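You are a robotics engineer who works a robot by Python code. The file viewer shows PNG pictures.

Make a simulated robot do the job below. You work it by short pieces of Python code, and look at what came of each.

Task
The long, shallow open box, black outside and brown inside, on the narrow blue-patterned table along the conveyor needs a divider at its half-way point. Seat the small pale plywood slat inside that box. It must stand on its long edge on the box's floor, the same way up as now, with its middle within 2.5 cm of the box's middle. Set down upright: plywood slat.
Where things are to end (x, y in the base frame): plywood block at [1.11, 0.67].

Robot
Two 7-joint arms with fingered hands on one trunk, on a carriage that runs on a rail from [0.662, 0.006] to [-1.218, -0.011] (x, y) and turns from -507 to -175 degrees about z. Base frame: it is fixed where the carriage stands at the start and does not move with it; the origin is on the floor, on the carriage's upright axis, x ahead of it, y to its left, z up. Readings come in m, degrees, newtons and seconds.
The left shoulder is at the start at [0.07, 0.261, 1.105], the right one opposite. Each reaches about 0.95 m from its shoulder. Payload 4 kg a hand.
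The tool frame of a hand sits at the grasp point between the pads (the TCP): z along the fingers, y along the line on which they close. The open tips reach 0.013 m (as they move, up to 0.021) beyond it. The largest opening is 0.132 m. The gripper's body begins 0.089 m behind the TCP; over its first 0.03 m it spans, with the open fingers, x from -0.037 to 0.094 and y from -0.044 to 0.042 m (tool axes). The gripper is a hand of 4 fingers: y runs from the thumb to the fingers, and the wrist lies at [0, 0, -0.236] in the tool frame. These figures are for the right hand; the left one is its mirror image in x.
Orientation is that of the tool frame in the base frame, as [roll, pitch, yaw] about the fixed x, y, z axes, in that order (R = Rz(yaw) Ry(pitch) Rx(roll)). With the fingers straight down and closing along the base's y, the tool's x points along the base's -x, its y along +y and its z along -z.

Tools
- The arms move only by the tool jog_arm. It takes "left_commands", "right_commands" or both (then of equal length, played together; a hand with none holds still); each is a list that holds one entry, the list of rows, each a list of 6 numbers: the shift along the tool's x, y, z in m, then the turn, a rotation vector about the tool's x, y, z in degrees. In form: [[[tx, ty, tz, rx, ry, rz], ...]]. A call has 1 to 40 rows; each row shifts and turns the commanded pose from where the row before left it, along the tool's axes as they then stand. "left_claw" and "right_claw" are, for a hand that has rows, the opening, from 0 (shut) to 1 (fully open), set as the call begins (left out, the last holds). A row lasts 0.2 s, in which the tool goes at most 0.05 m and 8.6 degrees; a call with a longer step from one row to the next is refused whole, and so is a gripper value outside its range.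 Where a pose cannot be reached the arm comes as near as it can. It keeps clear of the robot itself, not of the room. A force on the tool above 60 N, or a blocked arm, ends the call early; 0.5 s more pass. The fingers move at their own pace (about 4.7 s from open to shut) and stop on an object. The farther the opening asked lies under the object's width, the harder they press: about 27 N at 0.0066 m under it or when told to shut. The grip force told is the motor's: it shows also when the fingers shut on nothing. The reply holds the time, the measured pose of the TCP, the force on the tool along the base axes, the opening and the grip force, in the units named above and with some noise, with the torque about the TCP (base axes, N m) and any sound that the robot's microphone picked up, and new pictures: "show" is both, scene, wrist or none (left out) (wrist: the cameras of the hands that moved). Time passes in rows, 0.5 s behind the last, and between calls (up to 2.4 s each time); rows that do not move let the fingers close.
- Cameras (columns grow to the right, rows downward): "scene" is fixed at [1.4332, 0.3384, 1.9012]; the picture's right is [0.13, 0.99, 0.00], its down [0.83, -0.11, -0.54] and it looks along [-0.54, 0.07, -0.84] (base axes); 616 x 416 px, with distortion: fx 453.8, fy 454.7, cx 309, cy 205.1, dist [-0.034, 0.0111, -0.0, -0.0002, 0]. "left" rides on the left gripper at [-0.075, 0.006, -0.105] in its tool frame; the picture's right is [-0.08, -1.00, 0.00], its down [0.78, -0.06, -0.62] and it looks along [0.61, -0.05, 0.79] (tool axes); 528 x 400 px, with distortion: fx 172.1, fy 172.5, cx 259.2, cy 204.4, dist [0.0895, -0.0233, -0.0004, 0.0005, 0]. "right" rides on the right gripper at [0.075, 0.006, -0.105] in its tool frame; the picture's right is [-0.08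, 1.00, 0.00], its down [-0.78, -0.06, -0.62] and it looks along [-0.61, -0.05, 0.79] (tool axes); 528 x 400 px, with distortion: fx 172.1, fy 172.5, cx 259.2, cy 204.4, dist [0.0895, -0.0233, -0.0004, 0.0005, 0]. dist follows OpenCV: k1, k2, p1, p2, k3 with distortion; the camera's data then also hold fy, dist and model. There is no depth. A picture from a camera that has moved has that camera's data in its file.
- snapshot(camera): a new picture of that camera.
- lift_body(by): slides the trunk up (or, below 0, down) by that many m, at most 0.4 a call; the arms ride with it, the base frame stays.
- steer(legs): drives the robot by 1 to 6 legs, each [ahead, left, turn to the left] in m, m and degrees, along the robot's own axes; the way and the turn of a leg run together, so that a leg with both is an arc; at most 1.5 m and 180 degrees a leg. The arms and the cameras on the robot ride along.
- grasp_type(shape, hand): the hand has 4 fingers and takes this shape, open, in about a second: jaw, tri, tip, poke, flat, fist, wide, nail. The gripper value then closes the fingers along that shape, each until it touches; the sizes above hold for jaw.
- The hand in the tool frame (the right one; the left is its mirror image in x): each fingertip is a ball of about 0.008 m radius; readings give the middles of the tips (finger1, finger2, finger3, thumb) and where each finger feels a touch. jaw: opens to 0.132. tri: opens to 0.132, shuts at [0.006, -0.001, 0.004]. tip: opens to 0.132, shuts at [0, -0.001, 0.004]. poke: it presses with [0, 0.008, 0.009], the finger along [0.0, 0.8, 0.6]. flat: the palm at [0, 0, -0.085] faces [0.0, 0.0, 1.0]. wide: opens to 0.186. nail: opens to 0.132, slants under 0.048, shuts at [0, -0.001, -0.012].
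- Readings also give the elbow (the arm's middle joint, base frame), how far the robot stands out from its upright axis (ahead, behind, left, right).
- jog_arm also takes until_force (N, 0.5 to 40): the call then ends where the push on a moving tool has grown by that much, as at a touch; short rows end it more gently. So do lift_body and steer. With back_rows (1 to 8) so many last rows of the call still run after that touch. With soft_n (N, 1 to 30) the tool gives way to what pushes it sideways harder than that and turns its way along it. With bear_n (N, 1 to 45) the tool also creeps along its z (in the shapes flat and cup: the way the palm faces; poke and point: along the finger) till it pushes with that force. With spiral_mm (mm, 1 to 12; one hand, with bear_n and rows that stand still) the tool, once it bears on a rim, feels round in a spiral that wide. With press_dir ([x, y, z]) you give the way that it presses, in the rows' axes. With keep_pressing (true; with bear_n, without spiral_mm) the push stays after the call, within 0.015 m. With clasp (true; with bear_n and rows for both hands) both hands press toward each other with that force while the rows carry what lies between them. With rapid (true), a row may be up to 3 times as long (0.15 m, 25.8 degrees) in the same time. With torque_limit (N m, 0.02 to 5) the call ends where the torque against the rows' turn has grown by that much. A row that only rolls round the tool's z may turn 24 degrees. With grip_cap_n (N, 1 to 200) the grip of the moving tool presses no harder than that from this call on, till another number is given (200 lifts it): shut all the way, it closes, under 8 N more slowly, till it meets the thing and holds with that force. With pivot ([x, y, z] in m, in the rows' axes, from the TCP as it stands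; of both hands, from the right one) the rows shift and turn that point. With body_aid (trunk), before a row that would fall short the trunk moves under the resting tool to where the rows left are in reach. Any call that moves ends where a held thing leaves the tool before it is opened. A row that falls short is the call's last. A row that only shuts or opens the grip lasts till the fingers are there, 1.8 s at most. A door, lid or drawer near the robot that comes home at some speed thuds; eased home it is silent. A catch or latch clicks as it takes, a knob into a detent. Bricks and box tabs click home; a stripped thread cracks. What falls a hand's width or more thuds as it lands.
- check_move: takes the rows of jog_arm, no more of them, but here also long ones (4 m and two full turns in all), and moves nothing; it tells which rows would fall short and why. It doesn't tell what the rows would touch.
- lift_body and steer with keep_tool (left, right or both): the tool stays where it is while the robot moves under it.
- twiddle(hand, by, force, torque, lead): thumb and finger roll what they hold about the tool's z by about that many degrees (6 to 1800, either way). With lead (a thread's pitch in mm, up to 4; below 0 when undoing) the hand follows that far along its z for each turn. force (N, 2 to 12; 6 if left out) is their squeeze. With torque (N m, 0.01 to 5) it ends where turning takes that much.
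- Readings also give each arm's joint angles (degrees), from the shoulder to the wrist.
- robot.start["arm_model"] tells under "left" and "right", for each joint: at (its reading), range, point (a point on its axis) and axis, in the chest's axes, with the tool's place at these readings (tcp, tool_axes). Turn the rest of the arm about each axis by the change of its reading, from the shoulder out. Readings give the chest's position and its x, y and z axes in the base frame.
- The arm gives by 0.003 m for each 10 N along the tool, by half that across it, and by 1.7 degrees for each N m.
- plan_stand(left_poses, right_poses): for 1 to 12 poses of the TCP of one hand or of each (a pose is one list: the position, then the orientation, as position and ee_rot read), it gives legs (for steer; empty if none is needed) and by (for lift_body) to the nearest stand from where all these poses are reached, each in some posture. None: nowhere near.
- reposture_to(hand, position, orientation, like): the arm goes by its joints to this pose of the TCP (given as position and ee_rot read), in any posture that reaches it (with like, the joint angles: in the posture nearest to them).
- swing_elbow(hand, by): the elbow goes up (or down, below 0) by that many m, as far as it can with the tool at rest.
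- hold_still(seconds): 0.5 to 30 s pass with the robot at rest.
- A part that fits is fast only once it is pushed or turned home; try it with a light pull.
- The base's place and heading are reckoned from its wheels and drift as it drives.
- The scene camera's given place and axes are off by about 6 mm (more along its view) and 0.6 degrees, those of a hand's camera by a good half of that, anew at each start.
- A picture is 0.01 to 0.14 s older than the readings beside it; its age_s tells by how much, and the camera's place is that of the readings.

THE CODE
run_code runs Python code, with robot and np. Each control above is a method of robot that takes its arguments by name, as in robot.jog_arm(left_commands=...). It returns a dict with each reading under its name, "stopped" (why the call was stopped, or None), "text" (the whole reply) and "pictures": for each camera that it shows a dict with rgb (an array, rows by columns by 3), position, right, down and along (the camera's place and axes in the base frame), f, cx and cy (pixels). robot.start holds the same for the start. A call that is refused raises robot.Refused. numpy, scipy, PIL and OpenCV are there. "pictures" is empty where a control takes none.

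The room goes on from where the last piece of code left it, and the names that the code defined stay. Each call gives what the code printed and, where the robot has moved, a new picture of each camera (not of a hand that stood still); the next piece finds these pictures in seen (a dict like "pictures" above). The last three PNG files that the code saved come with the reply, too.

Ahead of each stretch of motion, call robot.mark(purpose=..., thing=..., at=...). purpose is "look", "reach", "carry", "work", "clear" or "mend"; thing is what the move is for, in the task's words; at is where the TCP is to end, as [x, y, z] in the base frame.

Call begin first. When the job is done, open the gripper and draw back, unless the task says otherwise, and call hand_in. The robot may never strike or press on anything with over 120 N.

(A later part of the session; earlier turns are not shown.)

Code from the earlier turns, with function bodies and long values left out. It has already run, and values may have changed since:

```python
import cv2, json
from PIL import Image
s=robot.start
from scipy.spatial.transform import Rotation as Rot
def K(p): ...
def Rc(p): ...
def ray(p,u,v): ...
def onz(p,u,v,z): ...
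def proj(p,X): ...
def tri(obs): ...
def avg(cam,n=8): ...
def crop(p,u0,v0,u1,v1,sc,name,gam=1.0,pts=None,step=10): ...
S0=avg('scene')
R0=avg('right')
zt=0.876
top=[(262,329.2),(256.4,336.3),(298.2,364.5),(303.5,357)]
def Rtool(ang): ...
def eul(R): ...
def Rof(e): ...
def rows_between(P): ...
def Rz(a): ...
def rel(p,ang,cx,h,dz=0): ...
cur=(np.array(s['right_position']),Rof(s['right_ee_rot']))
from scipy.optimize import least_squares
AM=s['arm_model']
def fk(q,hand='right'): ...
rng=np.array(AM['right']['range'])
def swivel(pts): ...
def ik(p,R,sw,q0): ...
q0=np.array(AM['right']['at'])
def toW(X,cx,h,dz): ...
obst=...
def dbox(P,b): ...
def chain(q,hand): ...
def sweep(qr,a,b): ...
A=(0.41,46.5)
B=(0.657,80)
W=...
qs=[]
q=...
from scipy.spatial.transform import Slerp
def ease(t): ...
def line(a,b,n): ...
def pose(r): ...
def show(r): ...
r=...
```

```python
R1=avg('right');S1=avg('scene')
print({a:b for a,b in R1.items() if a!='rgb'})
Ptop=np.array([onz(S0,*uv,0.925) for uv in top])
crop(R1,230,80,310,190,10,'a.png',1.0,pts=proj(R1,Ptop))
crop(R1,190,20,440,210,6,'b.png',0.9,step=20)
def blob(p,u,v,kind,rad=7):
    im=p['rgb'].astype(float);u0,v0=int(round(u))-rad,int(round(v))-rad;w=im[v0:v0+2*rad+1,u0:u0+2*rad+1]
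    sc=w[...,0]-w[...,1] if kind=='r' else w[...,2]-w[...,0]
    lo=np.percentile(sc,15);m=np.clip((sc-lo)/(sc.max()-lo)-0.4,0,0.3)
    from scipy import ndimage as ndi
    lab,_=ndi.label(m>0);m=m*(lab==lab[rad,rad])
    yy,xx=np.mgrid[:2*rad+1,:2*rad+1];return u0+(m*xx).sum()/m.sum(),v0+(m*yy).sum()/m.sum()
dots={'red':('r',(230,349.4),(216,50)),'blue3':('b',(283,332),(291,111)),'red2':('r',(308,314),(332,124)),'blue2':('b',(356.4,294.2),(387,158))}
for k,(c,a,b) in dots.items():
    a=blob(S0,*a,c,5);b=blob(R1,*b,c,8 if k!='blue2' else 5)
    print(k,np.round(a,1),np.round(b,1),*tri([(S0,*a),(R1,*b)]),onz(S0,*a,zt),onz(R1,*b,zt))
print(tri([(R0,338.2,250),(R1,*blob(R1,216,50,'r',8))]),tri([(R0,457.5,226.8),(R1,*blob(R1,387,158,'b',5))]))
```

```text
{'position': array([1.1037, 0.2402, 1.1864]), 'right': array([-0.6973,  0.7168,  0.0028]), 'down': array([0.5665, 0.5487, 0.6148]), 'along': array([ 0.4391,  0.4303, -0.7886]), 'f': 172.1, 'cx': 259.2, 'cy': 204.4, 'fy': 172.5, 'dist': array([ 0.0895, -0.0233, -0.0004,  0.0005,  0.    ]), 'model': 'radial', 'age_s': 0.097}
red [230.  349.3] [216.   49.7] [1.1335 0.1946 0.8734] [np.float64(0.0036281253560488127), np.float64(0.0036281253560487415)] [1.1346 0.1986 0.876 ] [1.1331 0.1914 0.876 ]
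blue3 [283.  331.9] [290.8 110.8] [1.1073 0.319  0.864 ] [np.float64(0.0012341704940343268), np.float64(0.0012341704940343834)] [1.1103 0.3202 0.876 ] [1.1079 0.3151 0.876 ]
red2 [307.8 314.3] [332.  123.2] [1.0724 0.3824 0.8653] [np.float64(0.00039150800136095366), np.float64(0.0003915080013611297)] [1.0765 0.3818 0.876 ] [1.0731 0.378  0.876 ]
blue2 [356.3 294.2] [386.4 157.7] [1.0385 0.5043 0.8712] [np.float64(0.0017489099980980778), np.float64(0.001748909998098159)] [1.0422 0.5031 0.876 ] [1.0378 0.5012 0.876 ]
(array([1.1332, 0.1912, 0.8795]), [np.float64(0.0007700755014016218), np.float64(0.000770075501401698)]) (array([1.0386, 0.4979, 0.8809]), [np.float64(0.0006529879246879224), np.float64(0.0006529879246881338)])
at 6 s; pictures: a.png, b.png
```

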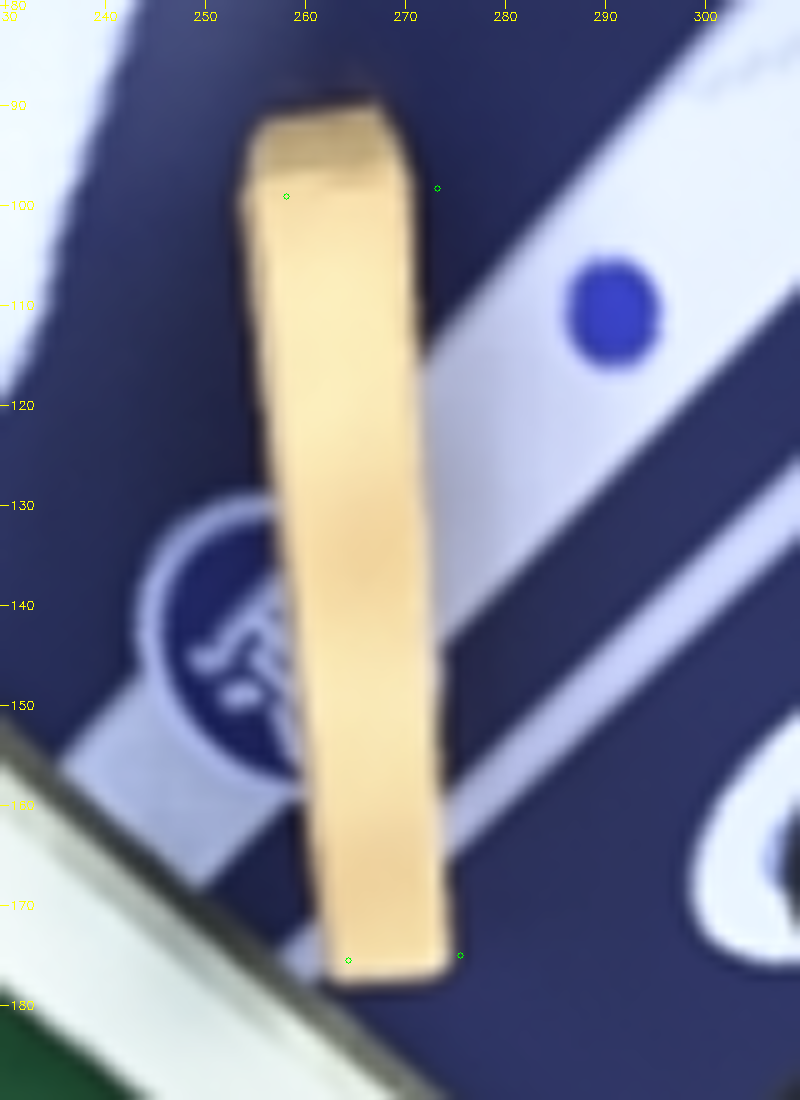

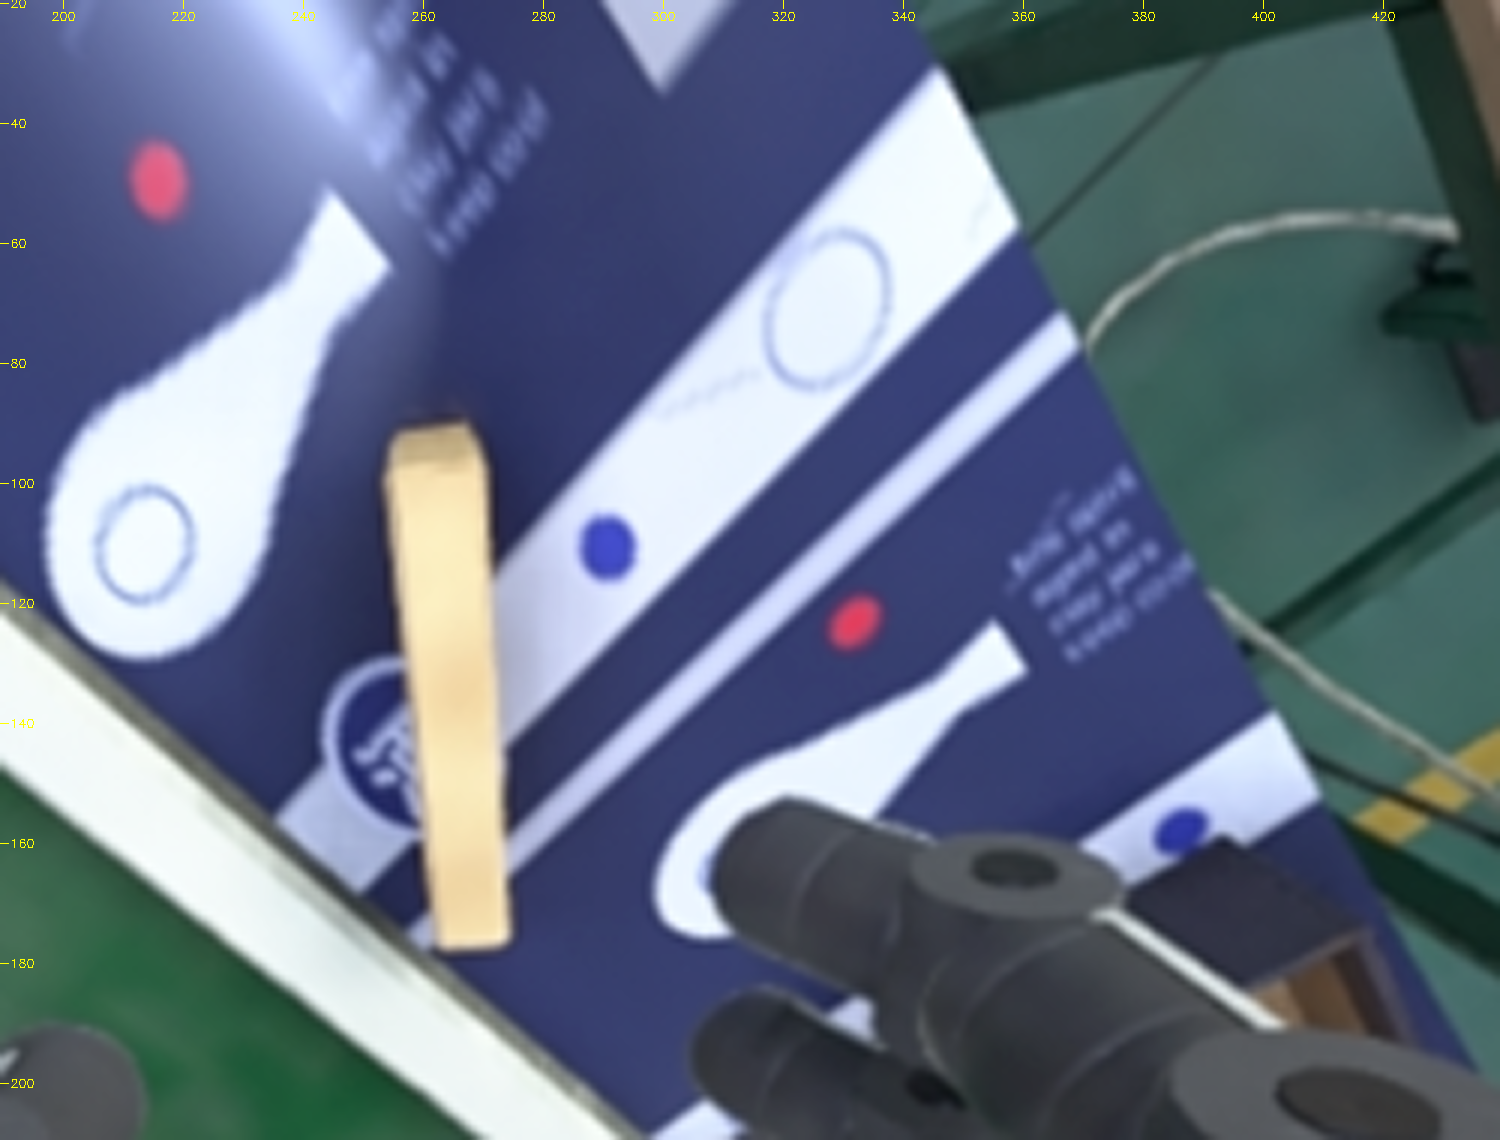

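```python
topR=[(270.3,96),(253.7,97.3),(262.2,177.7),(274.5,177)]
for z in(0.92,0.925,0.93):
    P=np.array([onz(R1,*uv,z) for uv in topR]);d=(P[2]+P[3]-P[0]-P[1])/2
    print(z,P.mean(0),np.linalg.norm(d),np.degrees(np.arctan2(d[1],d[0])),np.linalg.norm(P[0]-P[1]),np.linalg.norm(P[2]-P[3]),(P[0]+P[1])/2)
print(onz(R1,261.3,90.6,0.878))
for a,b in zip(top,topR): print(tri([(S0,*a),(R1,*b)]))
print('box corner',onz(R1,393.5,159,0.878),[onz(R1,417,174,z) for z in(.925,.933,.94)])
```

```text
0.92 [1.1607 0.3103 0.92  ] 0.11727461711684627 50.27546909247731 0.02150170947512207 0.021450605048496368 [1.1232 0.2652 0.92  ]
0.925 [1.1596 0.309  0.925 ] 0.11507351694573424 50.27546909247735 0.02109814886185028 0.02104800360239091 [1.1228 0.2647 0.925 ]
0.93 [1.1585 0.3076 0.93  ] 0.11287241677462233 50.27546909247729 0.02069458824857845 0.020645402156285415 [1.1225 0.2642 0.93  ]
[1.1218 0.2633 0.878 ]
(array([1.1142, 0.2741, 0.9221]), [np.float64(0.0021900786259587165), np.float64(0.0021900786259587005)])
(array([1.1295, 0.2604, 0.9263]), [np.float64(0.0029834501980384245), np.float64(0.002983450198038352)])
(array([1.201 , 0.3447, 0.9315]), [np.float64(0.0013690649446065667), np.float64(0.001369064944606476)])
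(array([1.1865, 0.3583, 0.9305]), [np.float64(0.0005554610506622749), np.float64(0.0005554610506622997)])
box corner [1.0308 0.5111 0.878 ] [array([1.0272, 0.5228, 0.925 ]), array([1.0295, 0.5142, 0.933 ]), array([1.0316, 0.5066, 0.94  ])]
at 6 s; pictures: none, as the robot has not moved
```

```python
G=(np.array([1.159,0.309,0.911]),Rtool(230))
robot.mark(purpose='reach',thing='plywood slat',at=G[0].tolist())
r=robot.jog_arm(right_commands=[rows_between(line(pose(r),G,9))]);show(r)
if not r['stopped'] and np.linalg.norm(r['right_ft_force'])<4 and np.linalg.norm(pose(r)[0]-G[0])<0.005:
    r=robot.jog_arm(right_commands=[[[0]*6]],right_claw=0.0,grip_cap_n=14);show(r)
```

```text
{'stopped': None, 'clock': 7.7, 'right_position': [1.1582, 0.3087, 0.9109], 'right_ee_rot': [179.8, 0.1, -129.8], 'right_ft_force': [-0.2, -0.2, -0.1], 'right_ft_torque': [-0.01, 0.0, -0.01], 'right_opening': 0.0661, 'right_grasp_force': 0.0, 'right_shape': 'jaw', 'right_fingertips': [[0.0228, 0.0412, 0.0052], [0.0002, 0.0414, 0.005], [-0.0233, 0.0415, 0.0052], [-0.0001, -0.0433, 0.0037]], 'right_joint angles': [93.9, 29.4, -90.3, 61.6, 92.4, -92.8, -62.3], 'right_elbow': [0.9992, 0.0047, 1.128], "right joints allow a turn about the tool's z of": [230.0, -110.0], 'trunk travel left (down, up)': [-0.582, 0.358], 'robot x, y, heading': [0.4105, 0.0025, 45.6], 'stands out': [0.789, 1.384, 1.391, 0.486], 'chest position': [0.4121, 0.0034, 1.1063], 'chest axes': [[0.6982, 0.7159, -0.0001], [-0.7159, 0.6982, -0.0001], [0.0, 0.0001, 1.0]]}
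{'stopped': None, 'clock': 10.6, 'right_position': [1.1582, 0.3085, 0.9108], 'right_ee_rot': [179.8, 0.1, -129.8], 'right_ft_force': [0.4, 0.0, 1.0], 'right_mean force': [0.1, -0.01, 0.06], 'right_ft_torque': [0.01, 0.03, 0.0], 'right_opening': 0.0, 'right_grasp_force': 4.7, 'right_shape': 'jaw', 'right_fingertips': [[0.0232, 0.0041, 0.004], [0.0002, 0.0085, 0.0057], [-0.0231, 0.0041, 0.0041], [0.0005, -0.0055, 0.0025]], 'right_joint angles': [93.9, 29.5, -90.3, 61.6, 92.4, -92.8, -62.2], 'right_elbow': [0.9992, 0.0047, 1.128], "right joints allow a turn about the tool's z of": [230.0, -110.0], 'trunk travel left (down, up)': [-0.582, 0.358], 'robot x, y, heading': [0.4105, 0.0025, 45.6], 'stands out': [0.788, 1.384, 1.391, 0.486], 'chest position': [0.4121, 0.0033, 1.1063], 'chest axes': [[0.6982, 0.7159, 0.0], [-0.7159, 0.6982, 0.0], [0.0, 0.0, 1.0]]}
at 11 s; pictures: scene, right
```

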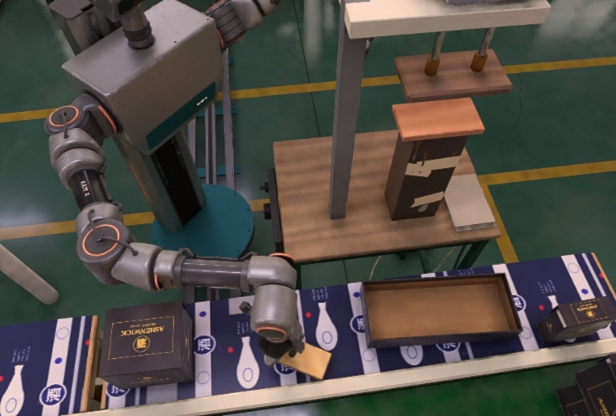

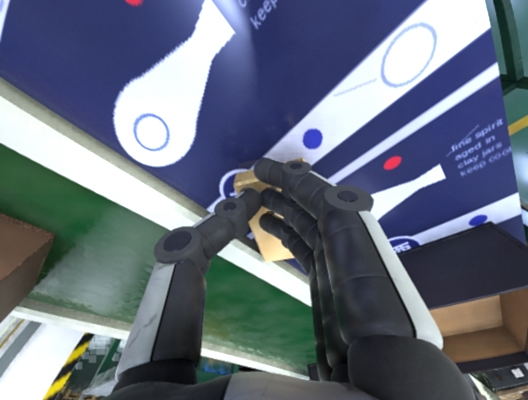

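```python
print(r['text'])
R2=avg('right');S2=avg('scene')
crop(S2,230,300,360,410,10,'a.png',0.8,pts=top)
crop(R2,180,110,350,290,7,'b.png',0.8,pts=proj(R2,np.array([onz(R1,*uv,0.927) for uv in topR])))
```

```text
clock: 10.6
left_position: [0.4785, 0.6335, 1.1593]
left_ee_rot: [180.0, 0.0, -134.3]
left_ft_force: [-0.3, -0.8, -1.1]
left_mean force: [0.03, -0.01, 0.05]
left_ft_torque: [0.0, -0.04, -0.01]
left_opening: 0.1319
left_grasp_force: 0.1
left_shape: jaw
left_fingertips: [[-0.0233, 0.0745, 0.0045], [-0.0006, 0.0741, 0.0057], [0.0227, 0.0739, 0.0043], [0.0004, -0.0757, 0.0035]]
left_joint angles: [129.8, 57.0, -101.2, 81.8, -71.2, 115.1, -63.1]
left_elbow: [0.1882, 0.5721, 1.2478]
right_position: [1.1582, 0.3085, 0.9108]
right_ee_rot: [179.8, 0.1, -129.8]
right_ft_force: [0.4, 0.0, 1.0]
right_mean force: [0.1, -0.01, 0.06]
right_ft_torque: [0.01, 0.03, 0.0]
right_opening: 0.0
right_grasp_force: 4.7
right_shape: jaw
right_fingertips: [[0.0232, 0.0041, 0.004], [0.0002, 0.0085, 0.0057], [-0.0231, 0.0041, 0.0041], [0.0005, -0.0055, 0.0025]]
right_joint angles: [93.9, 29.5, -90.3, 61.6, 92.4, -92.8, -62.2]
right_elbow: [0.9992, 0.0047, 1.128]
right joints allow a turn about the tool's z of: [230.0, -110.0]
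trunk travel left (down, up): [-0.582, 0.358]
robot x, y, heading: [0.4105, 0.0025, 45.6]
stands out: [0.788, 1.384, 1.391, 0.486]
chest position: [0.4121, 0.0033, 1.1063]
chest axes: [[0.6982, 0.7159, 0.0], [-0.7159, 0.6982, 0.0], [0.0, 0.0, 1.0]]
at 11 s; pictures: a.png, b.png
```

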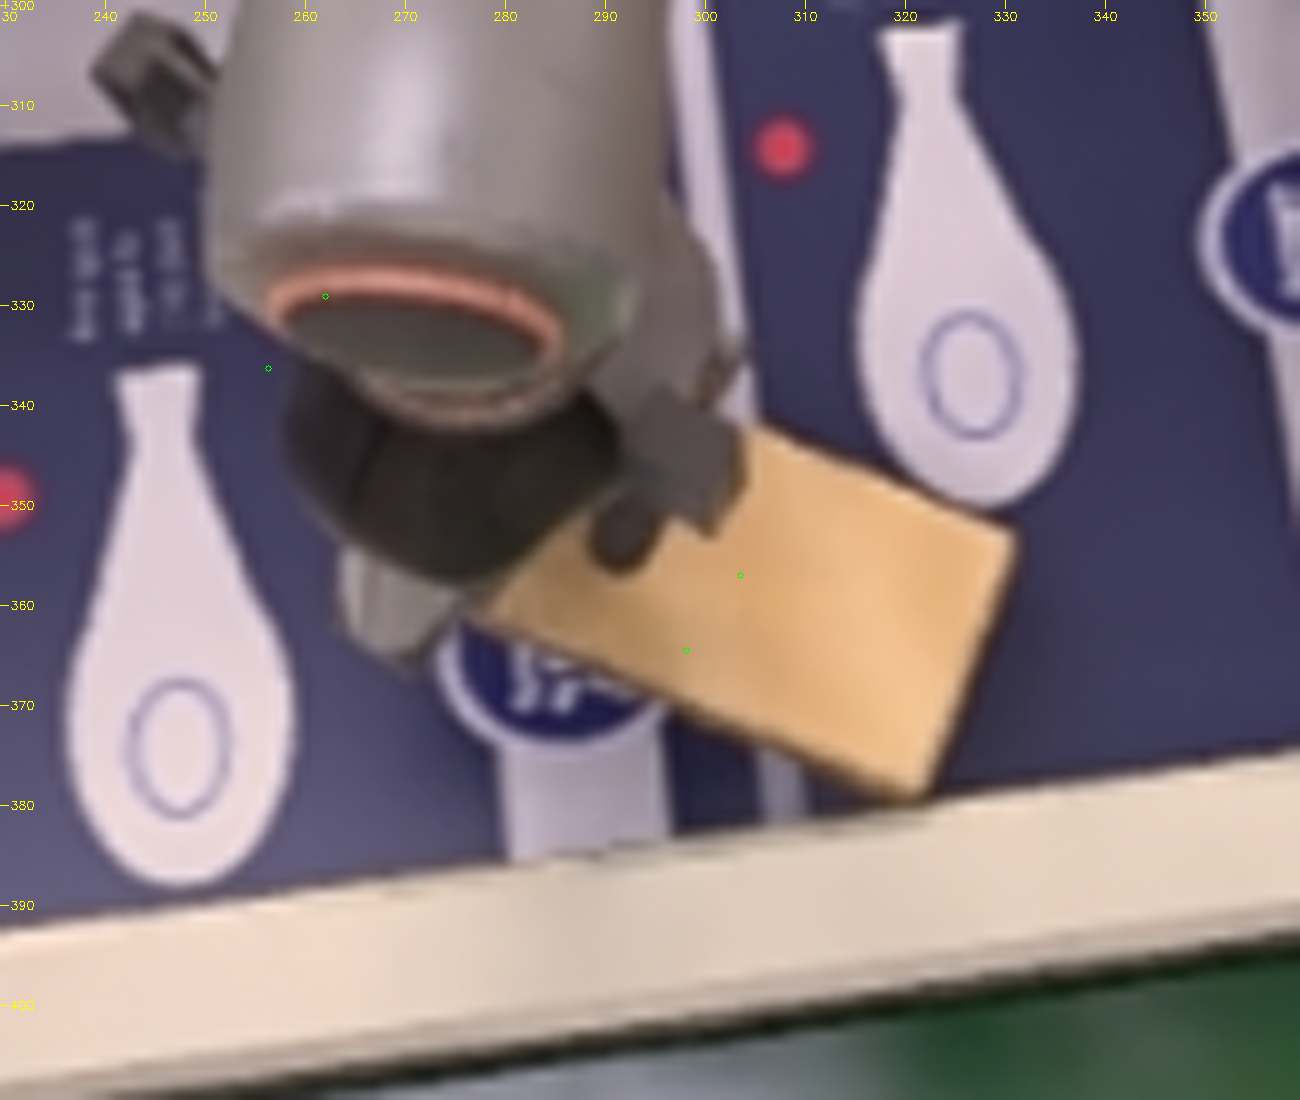

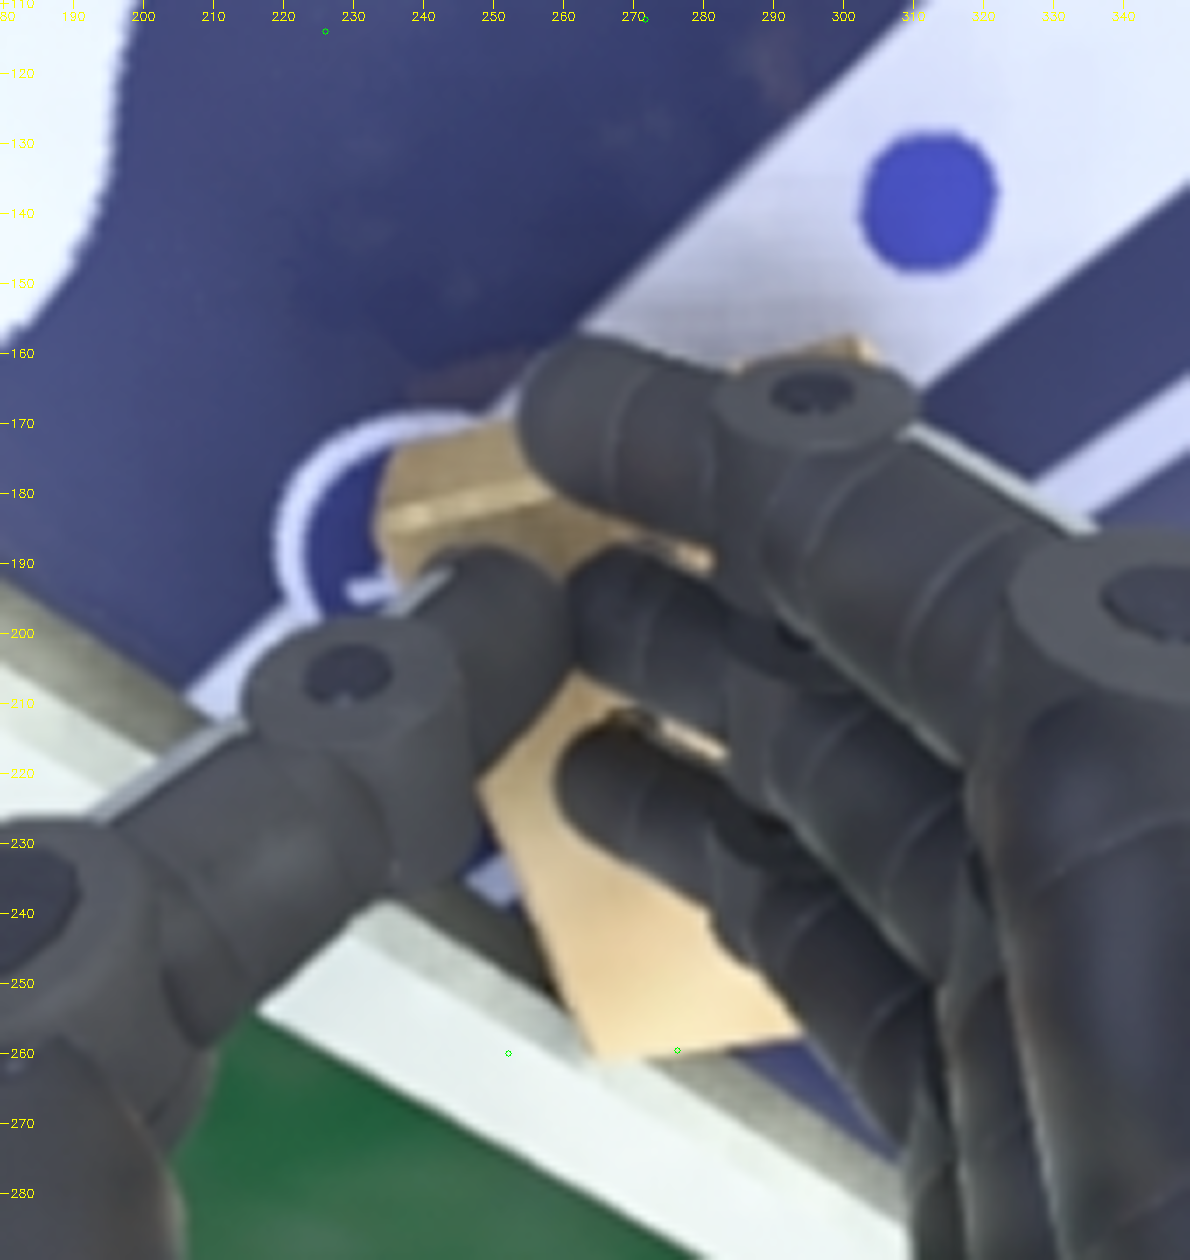

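```python
print(R2['position'],R2['right'],R2['down'],R2['along'])
d2={'blue3':('b',(291,111),(312,138.5),14),'red2':('r',(332,124),(392,163),12),'blue2':('b',(387,158),(478,220),11)}
for k,(c,a,b,rad) in d2.items():
    a=blob(R1,*a,c,8 if k!='blue2' else 5);b=blob(R2,*b,c,rad);print(k,np.round(b,1),*tri([(R1,*a),(R2,*b)]))
print('ring',*tri([(R1,213.5,110.3),(R2,151,131.5)]),*tri([(R1,327.3,71),(R2,409,53)]))
cs={'nearT':(277,360.5),'farT':(321.8,379.3),'farF':(331.3,353),'edgeF':(305,341.7)}
for z in(0.89,0.895):
    P={k:onz(S2,*v,z) for k,v in cs.items()};print(z,P,np.linalg.norm(P['farT']-P['farF']),np.linalg.norm(P['farT']-P['nearT']))
    print([onz(R2,*v,z) for v in[(233,184),(265,261.5),(294,257.5)]])
for z in(0.87,0.875):
    a,b=onz(R2,235.5,173.3,z),onz(R2,302.5,157.3,z);print(a,b,np.linalg.norm(a-b))
print(tri([(S2,321.8,379.3),(R2,265,261.5)]),tri([(S2,277,360.5),(R2,233,184)]))
Image.fromarray(R2['rgb']).resize((1584,1200),Image.BICUBIC).save('r.png')
```

```text
[1.1076 0.2555 1.016 ] [-0.7159  0.6982  0.0028] [0.5506 0.5621 0.6172] [ 0.4294  0.4434 -0.7868]
blue3 [312.4 138.3] [1.1081 0.3133 0.8833] [np.float64(0.00030051600936619225), np.float64(0.0003005160093660513)]
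red2 [392.1 162.5] [1.0741 0.376  0.8807] [np.float64(0.0005158629545255981), np.float64(0.0005158629545253748)]
blue2 [477.7 219.3] [1.0391 0.4981 0.8798] [np.float64(0.0004697695907180196), np.float64(0.00046976959071802255)]
ring [1.1918 0.2279 0.8787] [np.float64(0.0003498858775094485), np.float64(0.00034988587750941385)] [1.0444 0.3136 0.8797] [np.float64(0.00010730693886239782), np.float64(0.0001073069388622687)]
0.89 {'nearT': array([1.1759, 0.3013, 0.89  ]), 'farT': array([1.2274, 0.3926, 0.89  ]), 'farF': array([1.1751, 0.4212, 0.89  ]), 'edgeF': array([1.143 , 0.3669, 0.89  ])} 0.059562011808916376 0.1047480251827257
[array([1.1769, 0.2952, 0.89  ]), array([1.234 , 0.3959, 0.89  ]), array([1.2032, 0.4143, 0.89  ])]
0.895 {'nearT': array([1.1772, 0.3015, 0.895 ]), 'farT': array([1.2284, 0.3923, 0.895 ]), 'farF': array([1.1764, 0.4208, 0.895 ]), 'edgeF': array([1.1445, 0.3668, 0.895 ])} 0.059267500279006846 0.10423008597592821
[array([1.1742, 0.2937, 0.895 ]), array([1.229 , 0.3903, 0.895 ]), array([1.1994, 0.408 , 0.895 ])]
[1.1773 0.2956 0.87  ] [1.1234 0.3268 0.87  ] 0.06230057620015618
[1.1749 0.2943 0.875 ] [1.1228 0.3244 0.875 ] 0.060166994823438534
(array([1.2289, 0.3917, 0.8946]), [np.float64(0.0009344094433210799), np.float64(0.0009344094433212449)]) (array([1.1768, 0.2986, 0.8883]), [np.float64(0.0029851172351875437), np.float64(0.002985117235187402)])
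at 11 s; pictures: r.png
```

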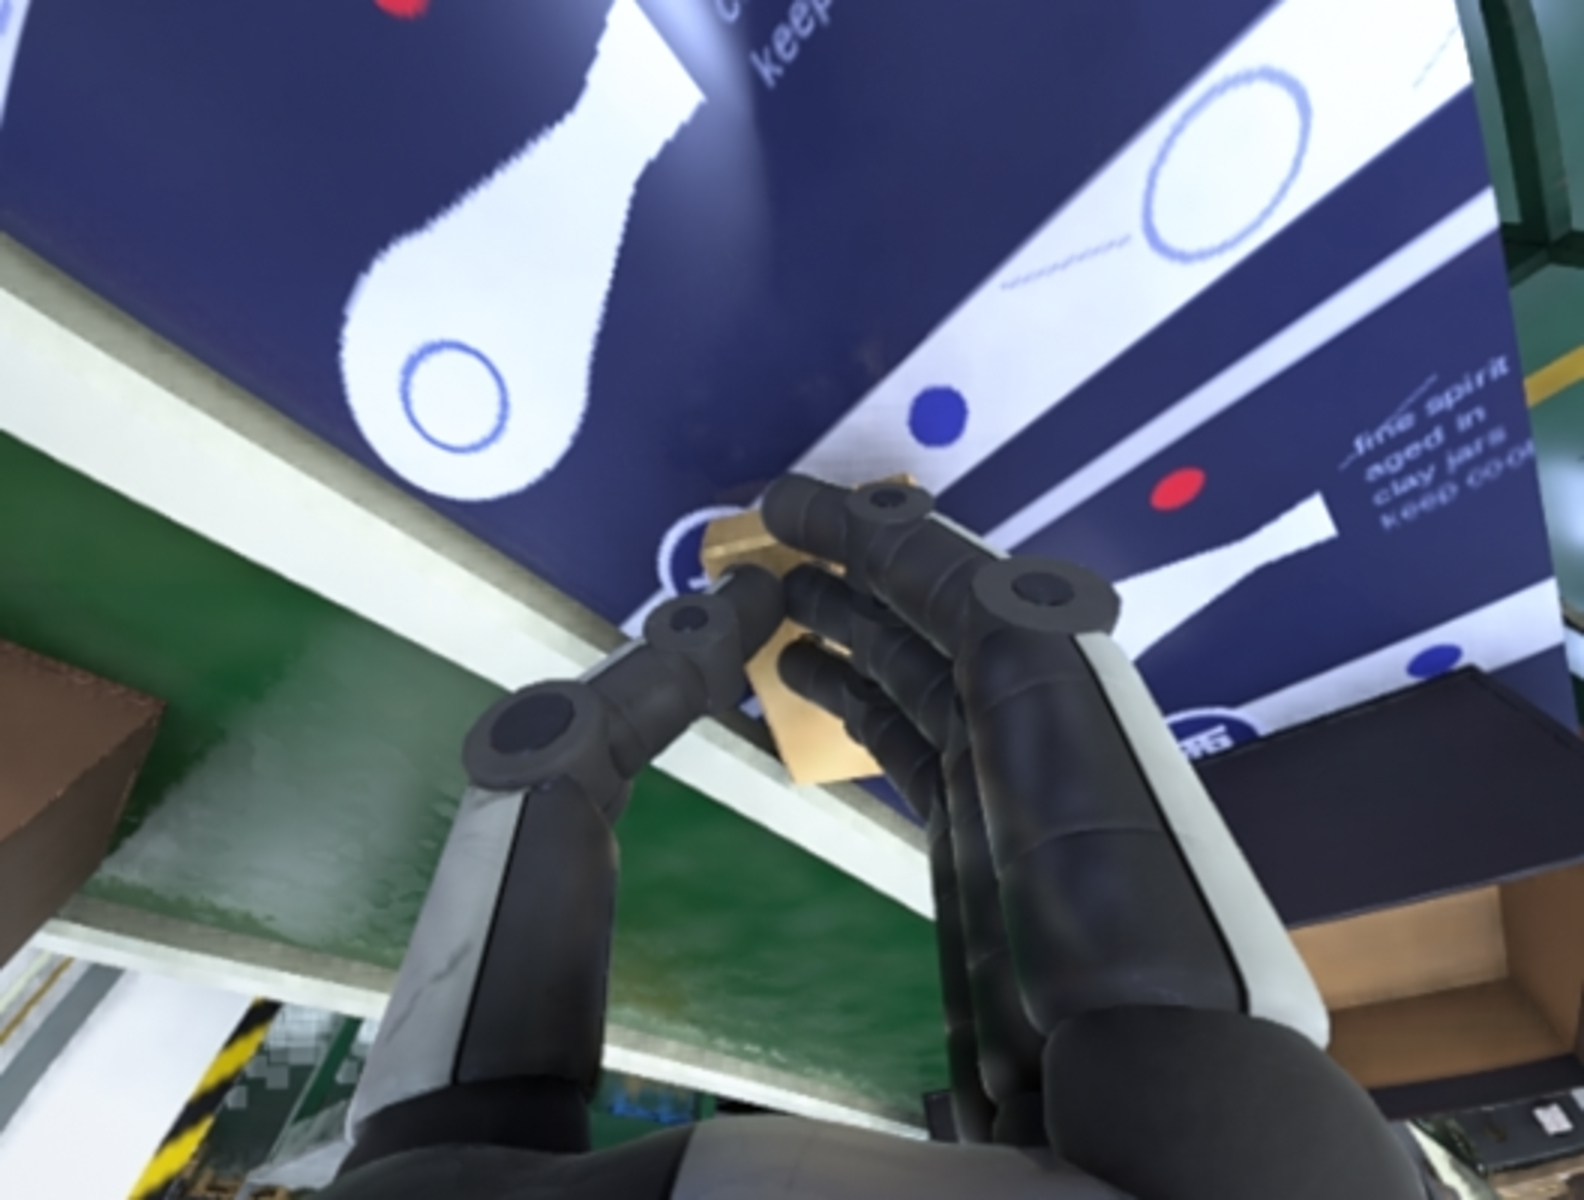

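```python
def corners(c,ang,dims):
    R=Rz(ang);return np.array([c+R@(np.array([i,j,k])*dims/2) for i in(-1,1) for j in(-1,1) for k in(-1,1)])
def rect(p,o,a,b,na,nb):
    uu,vv=np.meshgrid((np.arange(na)+.5)/na,(np.arange(nb)+.5)/nb)
    X=o+uu[...,None]*a+vv[...,None]*b;uv=proj(p,X.reshape(-1,3)).reshape(nb,na,2).astype(np.float32)
    return cv2.remap(p['rgb'].astype(np.float32),uv[...,0],uv[...,1],cv2.INTER_CUBIC)
import matplotlib; matplotlib.use('Agg'); import matplotlib.pyplot as plt
```

```text
Traceback (most recent call last):
  File "code14", line 8, in <module>
    import matplotlib; matplotlib.use('Agg'); import matplotlib.pyplot as plt
    ^^^^^^^^^^^^^^^^^
ModuleNotFoundError: No module named 'matplotlib'
at 11 s; pictures: none, as the robot has not moved
```

```python
S2=avg('scene',24)
def fcol(im,lo,hi,sc,mode):
    im=im.astype(float)+1
    f={'gr':im[...,1]/im[...,0],'br':im[...,2]/im[...,0],'l':im.mean(2)}[mode]
    f=cv2.resize(f,None,fx=sc,fy=sc,interpolation=cv2.INTER_CUBIC)
    return cv2.applyColorMap((np.clip((f-lo)/(hi-lo),0,1)*255).astype(np.uint8),cv2.COLORMAP_TURBO)[...,::-1]
rowsI=[]
for p,(u0,v0) in[(S0,(250,322)),(S1,(250,322)),(S2,(274,330))]:
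    w=p['rgb'][v0:v0+54,u0:u0+60]
    rowsI.append(np.hstack([cv2.resize(w,None,fx=8,fy=8,interpolation=cv2.INTER_CUBIC),fcol(w,.66,.80,8,'gr'),fcol(w,.38,.58,8,'br'),fcol(w,70,210,8,'l')]))
Image.fromarray(np.vstack(rowsI)).save('a.png')
w=R1['rgb'][85:183,245:285]
Image.fromarray(np.hstack([cv2.resize(w,None,fx=10,fy=10,interpolation=cv2.INTER_CUBIC),fcol(w,.82,.95,10,'gr'),fcol(w,.58,.78,10,'br'),fcol(w,150,235,10,'l')])).save('b.png')
```

```text
at 11 s; pictures: a.png, b.png
```

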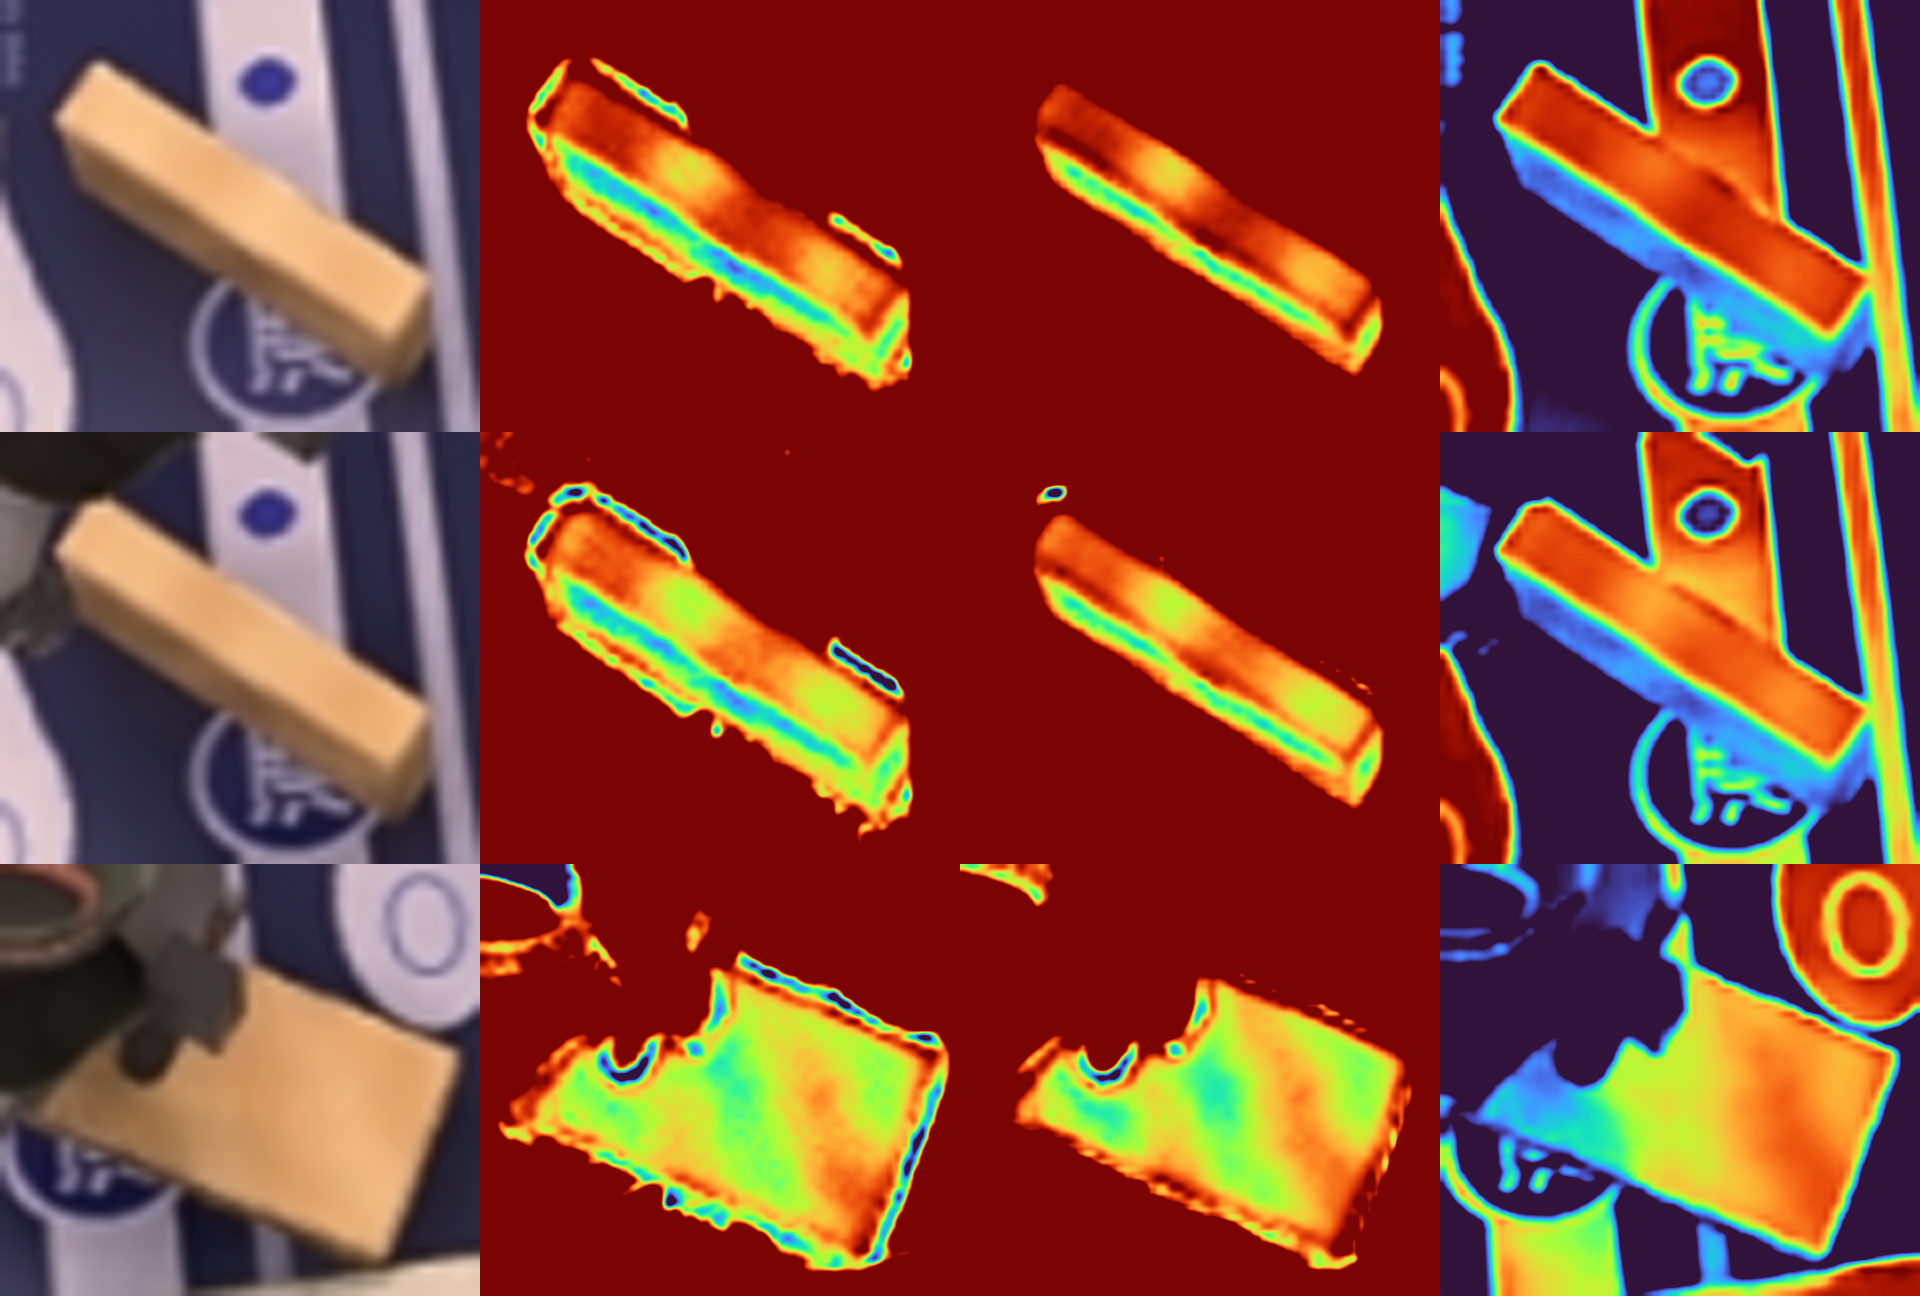

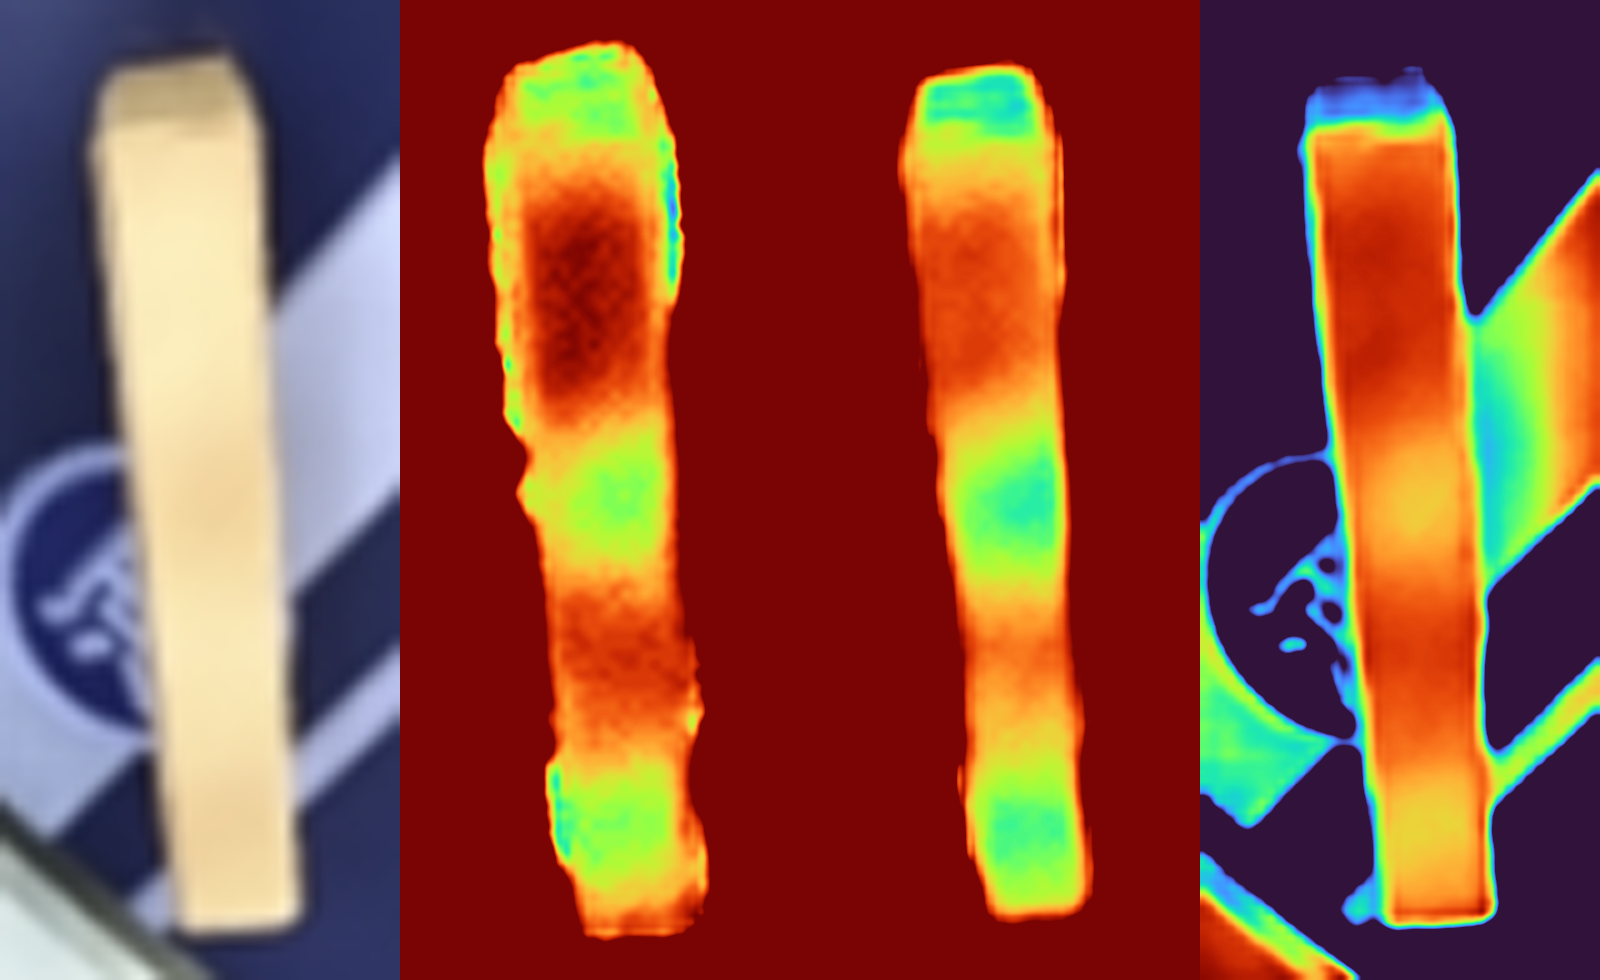

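```python
from scipy import ndimage as ndi
Pt=np.array([onz(S0,*uv,0.937) for uv in top]) # nearF, nearT, farT, farF
def feat(im): im=im+1; return np.log(im[...,2]/im[...,0])*0.5+np.log(im[...,1]/im[...,0]), np.log(im.mean(2))
def cm(f,a): return cv2.applyColorMap((np.clip(f/(2*a)+.5,0,1)*255).astype(np.uint8),cv2.COLORMAP_TURBO)[...,::-1]
def detr(f):
    n=f.shape[1];x=np.linspace(-1,1,n);sl=slice(n//10,-n//10)
    return np.array([row-np.polyval(np.polyfit(x[sl],row[sl],1),x) for row in f])
out=[]
for p in(S0,S1):
    im=rect(p,Pt[1],Pt[2]-Pt[1],np.array([0,0,-0.059]),530,295)
    tp=rect(p,Pt[0],Pt[3]-Pt[0],Pt[1]-Pt[0],530,90)
    im=np.vstack([tp,im]);c,l=feat(im)
    out.append(np.hstack([np.clip(im,0,255).astype(np.uint8),cm(detr(c),.06),cm(detr(l),.08)]))
P={k:onz(S2,*v,0.896) for k,v in cs.items()}
im=rect(S2,P['nearT']+P['farF']-P['farT'],P['farT']-P['nearT'],P['farT']-P['farF'],530,295);c,l=feat(im)
out.append(np.hstack([np.clip(im,0,255).astype(np.uint8),cm(c-np.median(c[:,300:]),.06),cm(l-np.median(l[:,300:]),.12)]))
Image.fromarray(np.vstack(out)).save('a.png')
```

```text
at 11 s; pictures: a.png
```

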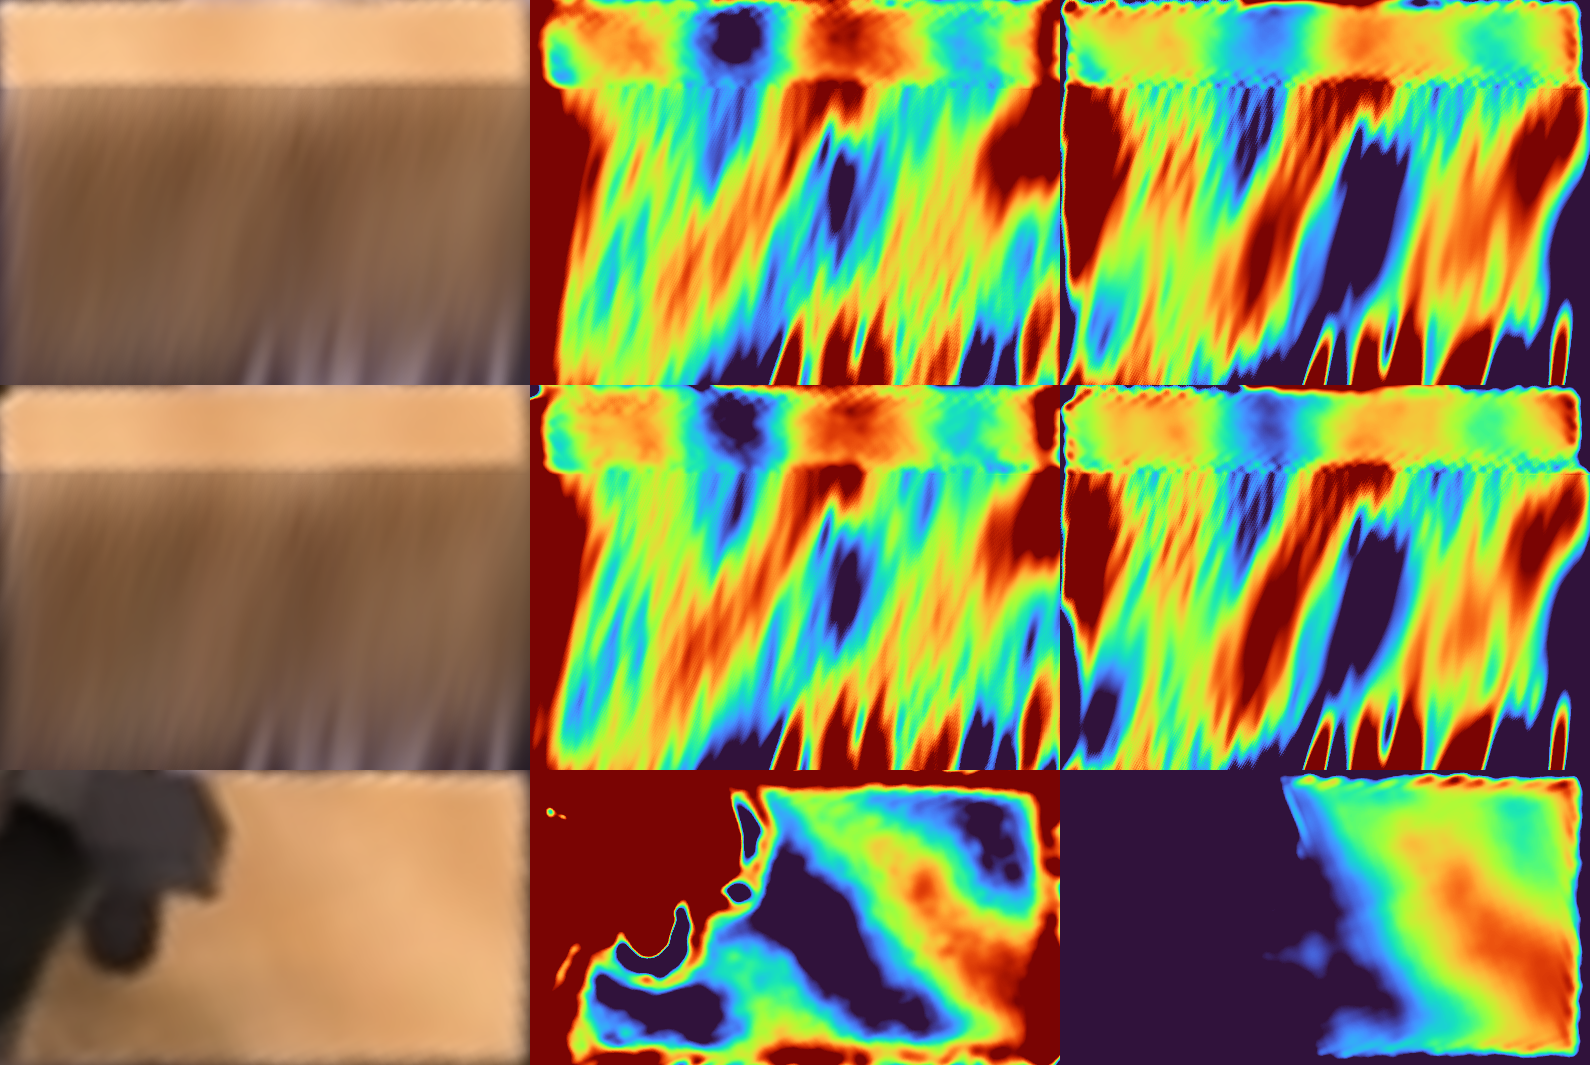

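```python
def onx(p,u,v,x):
    o,d=ray(p,u,v); return o+d*(x-o[0])/d[0]
crop(R2,0,70,230,330,5,'a.png',0.9,step=20)
crop(R1,0,0,230,330,4,'b.png',0.9,step=20)
crop(S1,200,190,330,370,7,'c.png',0.7,step=20)
```

```text
at 11 s; pictures: a.png, b.png, c.png
```

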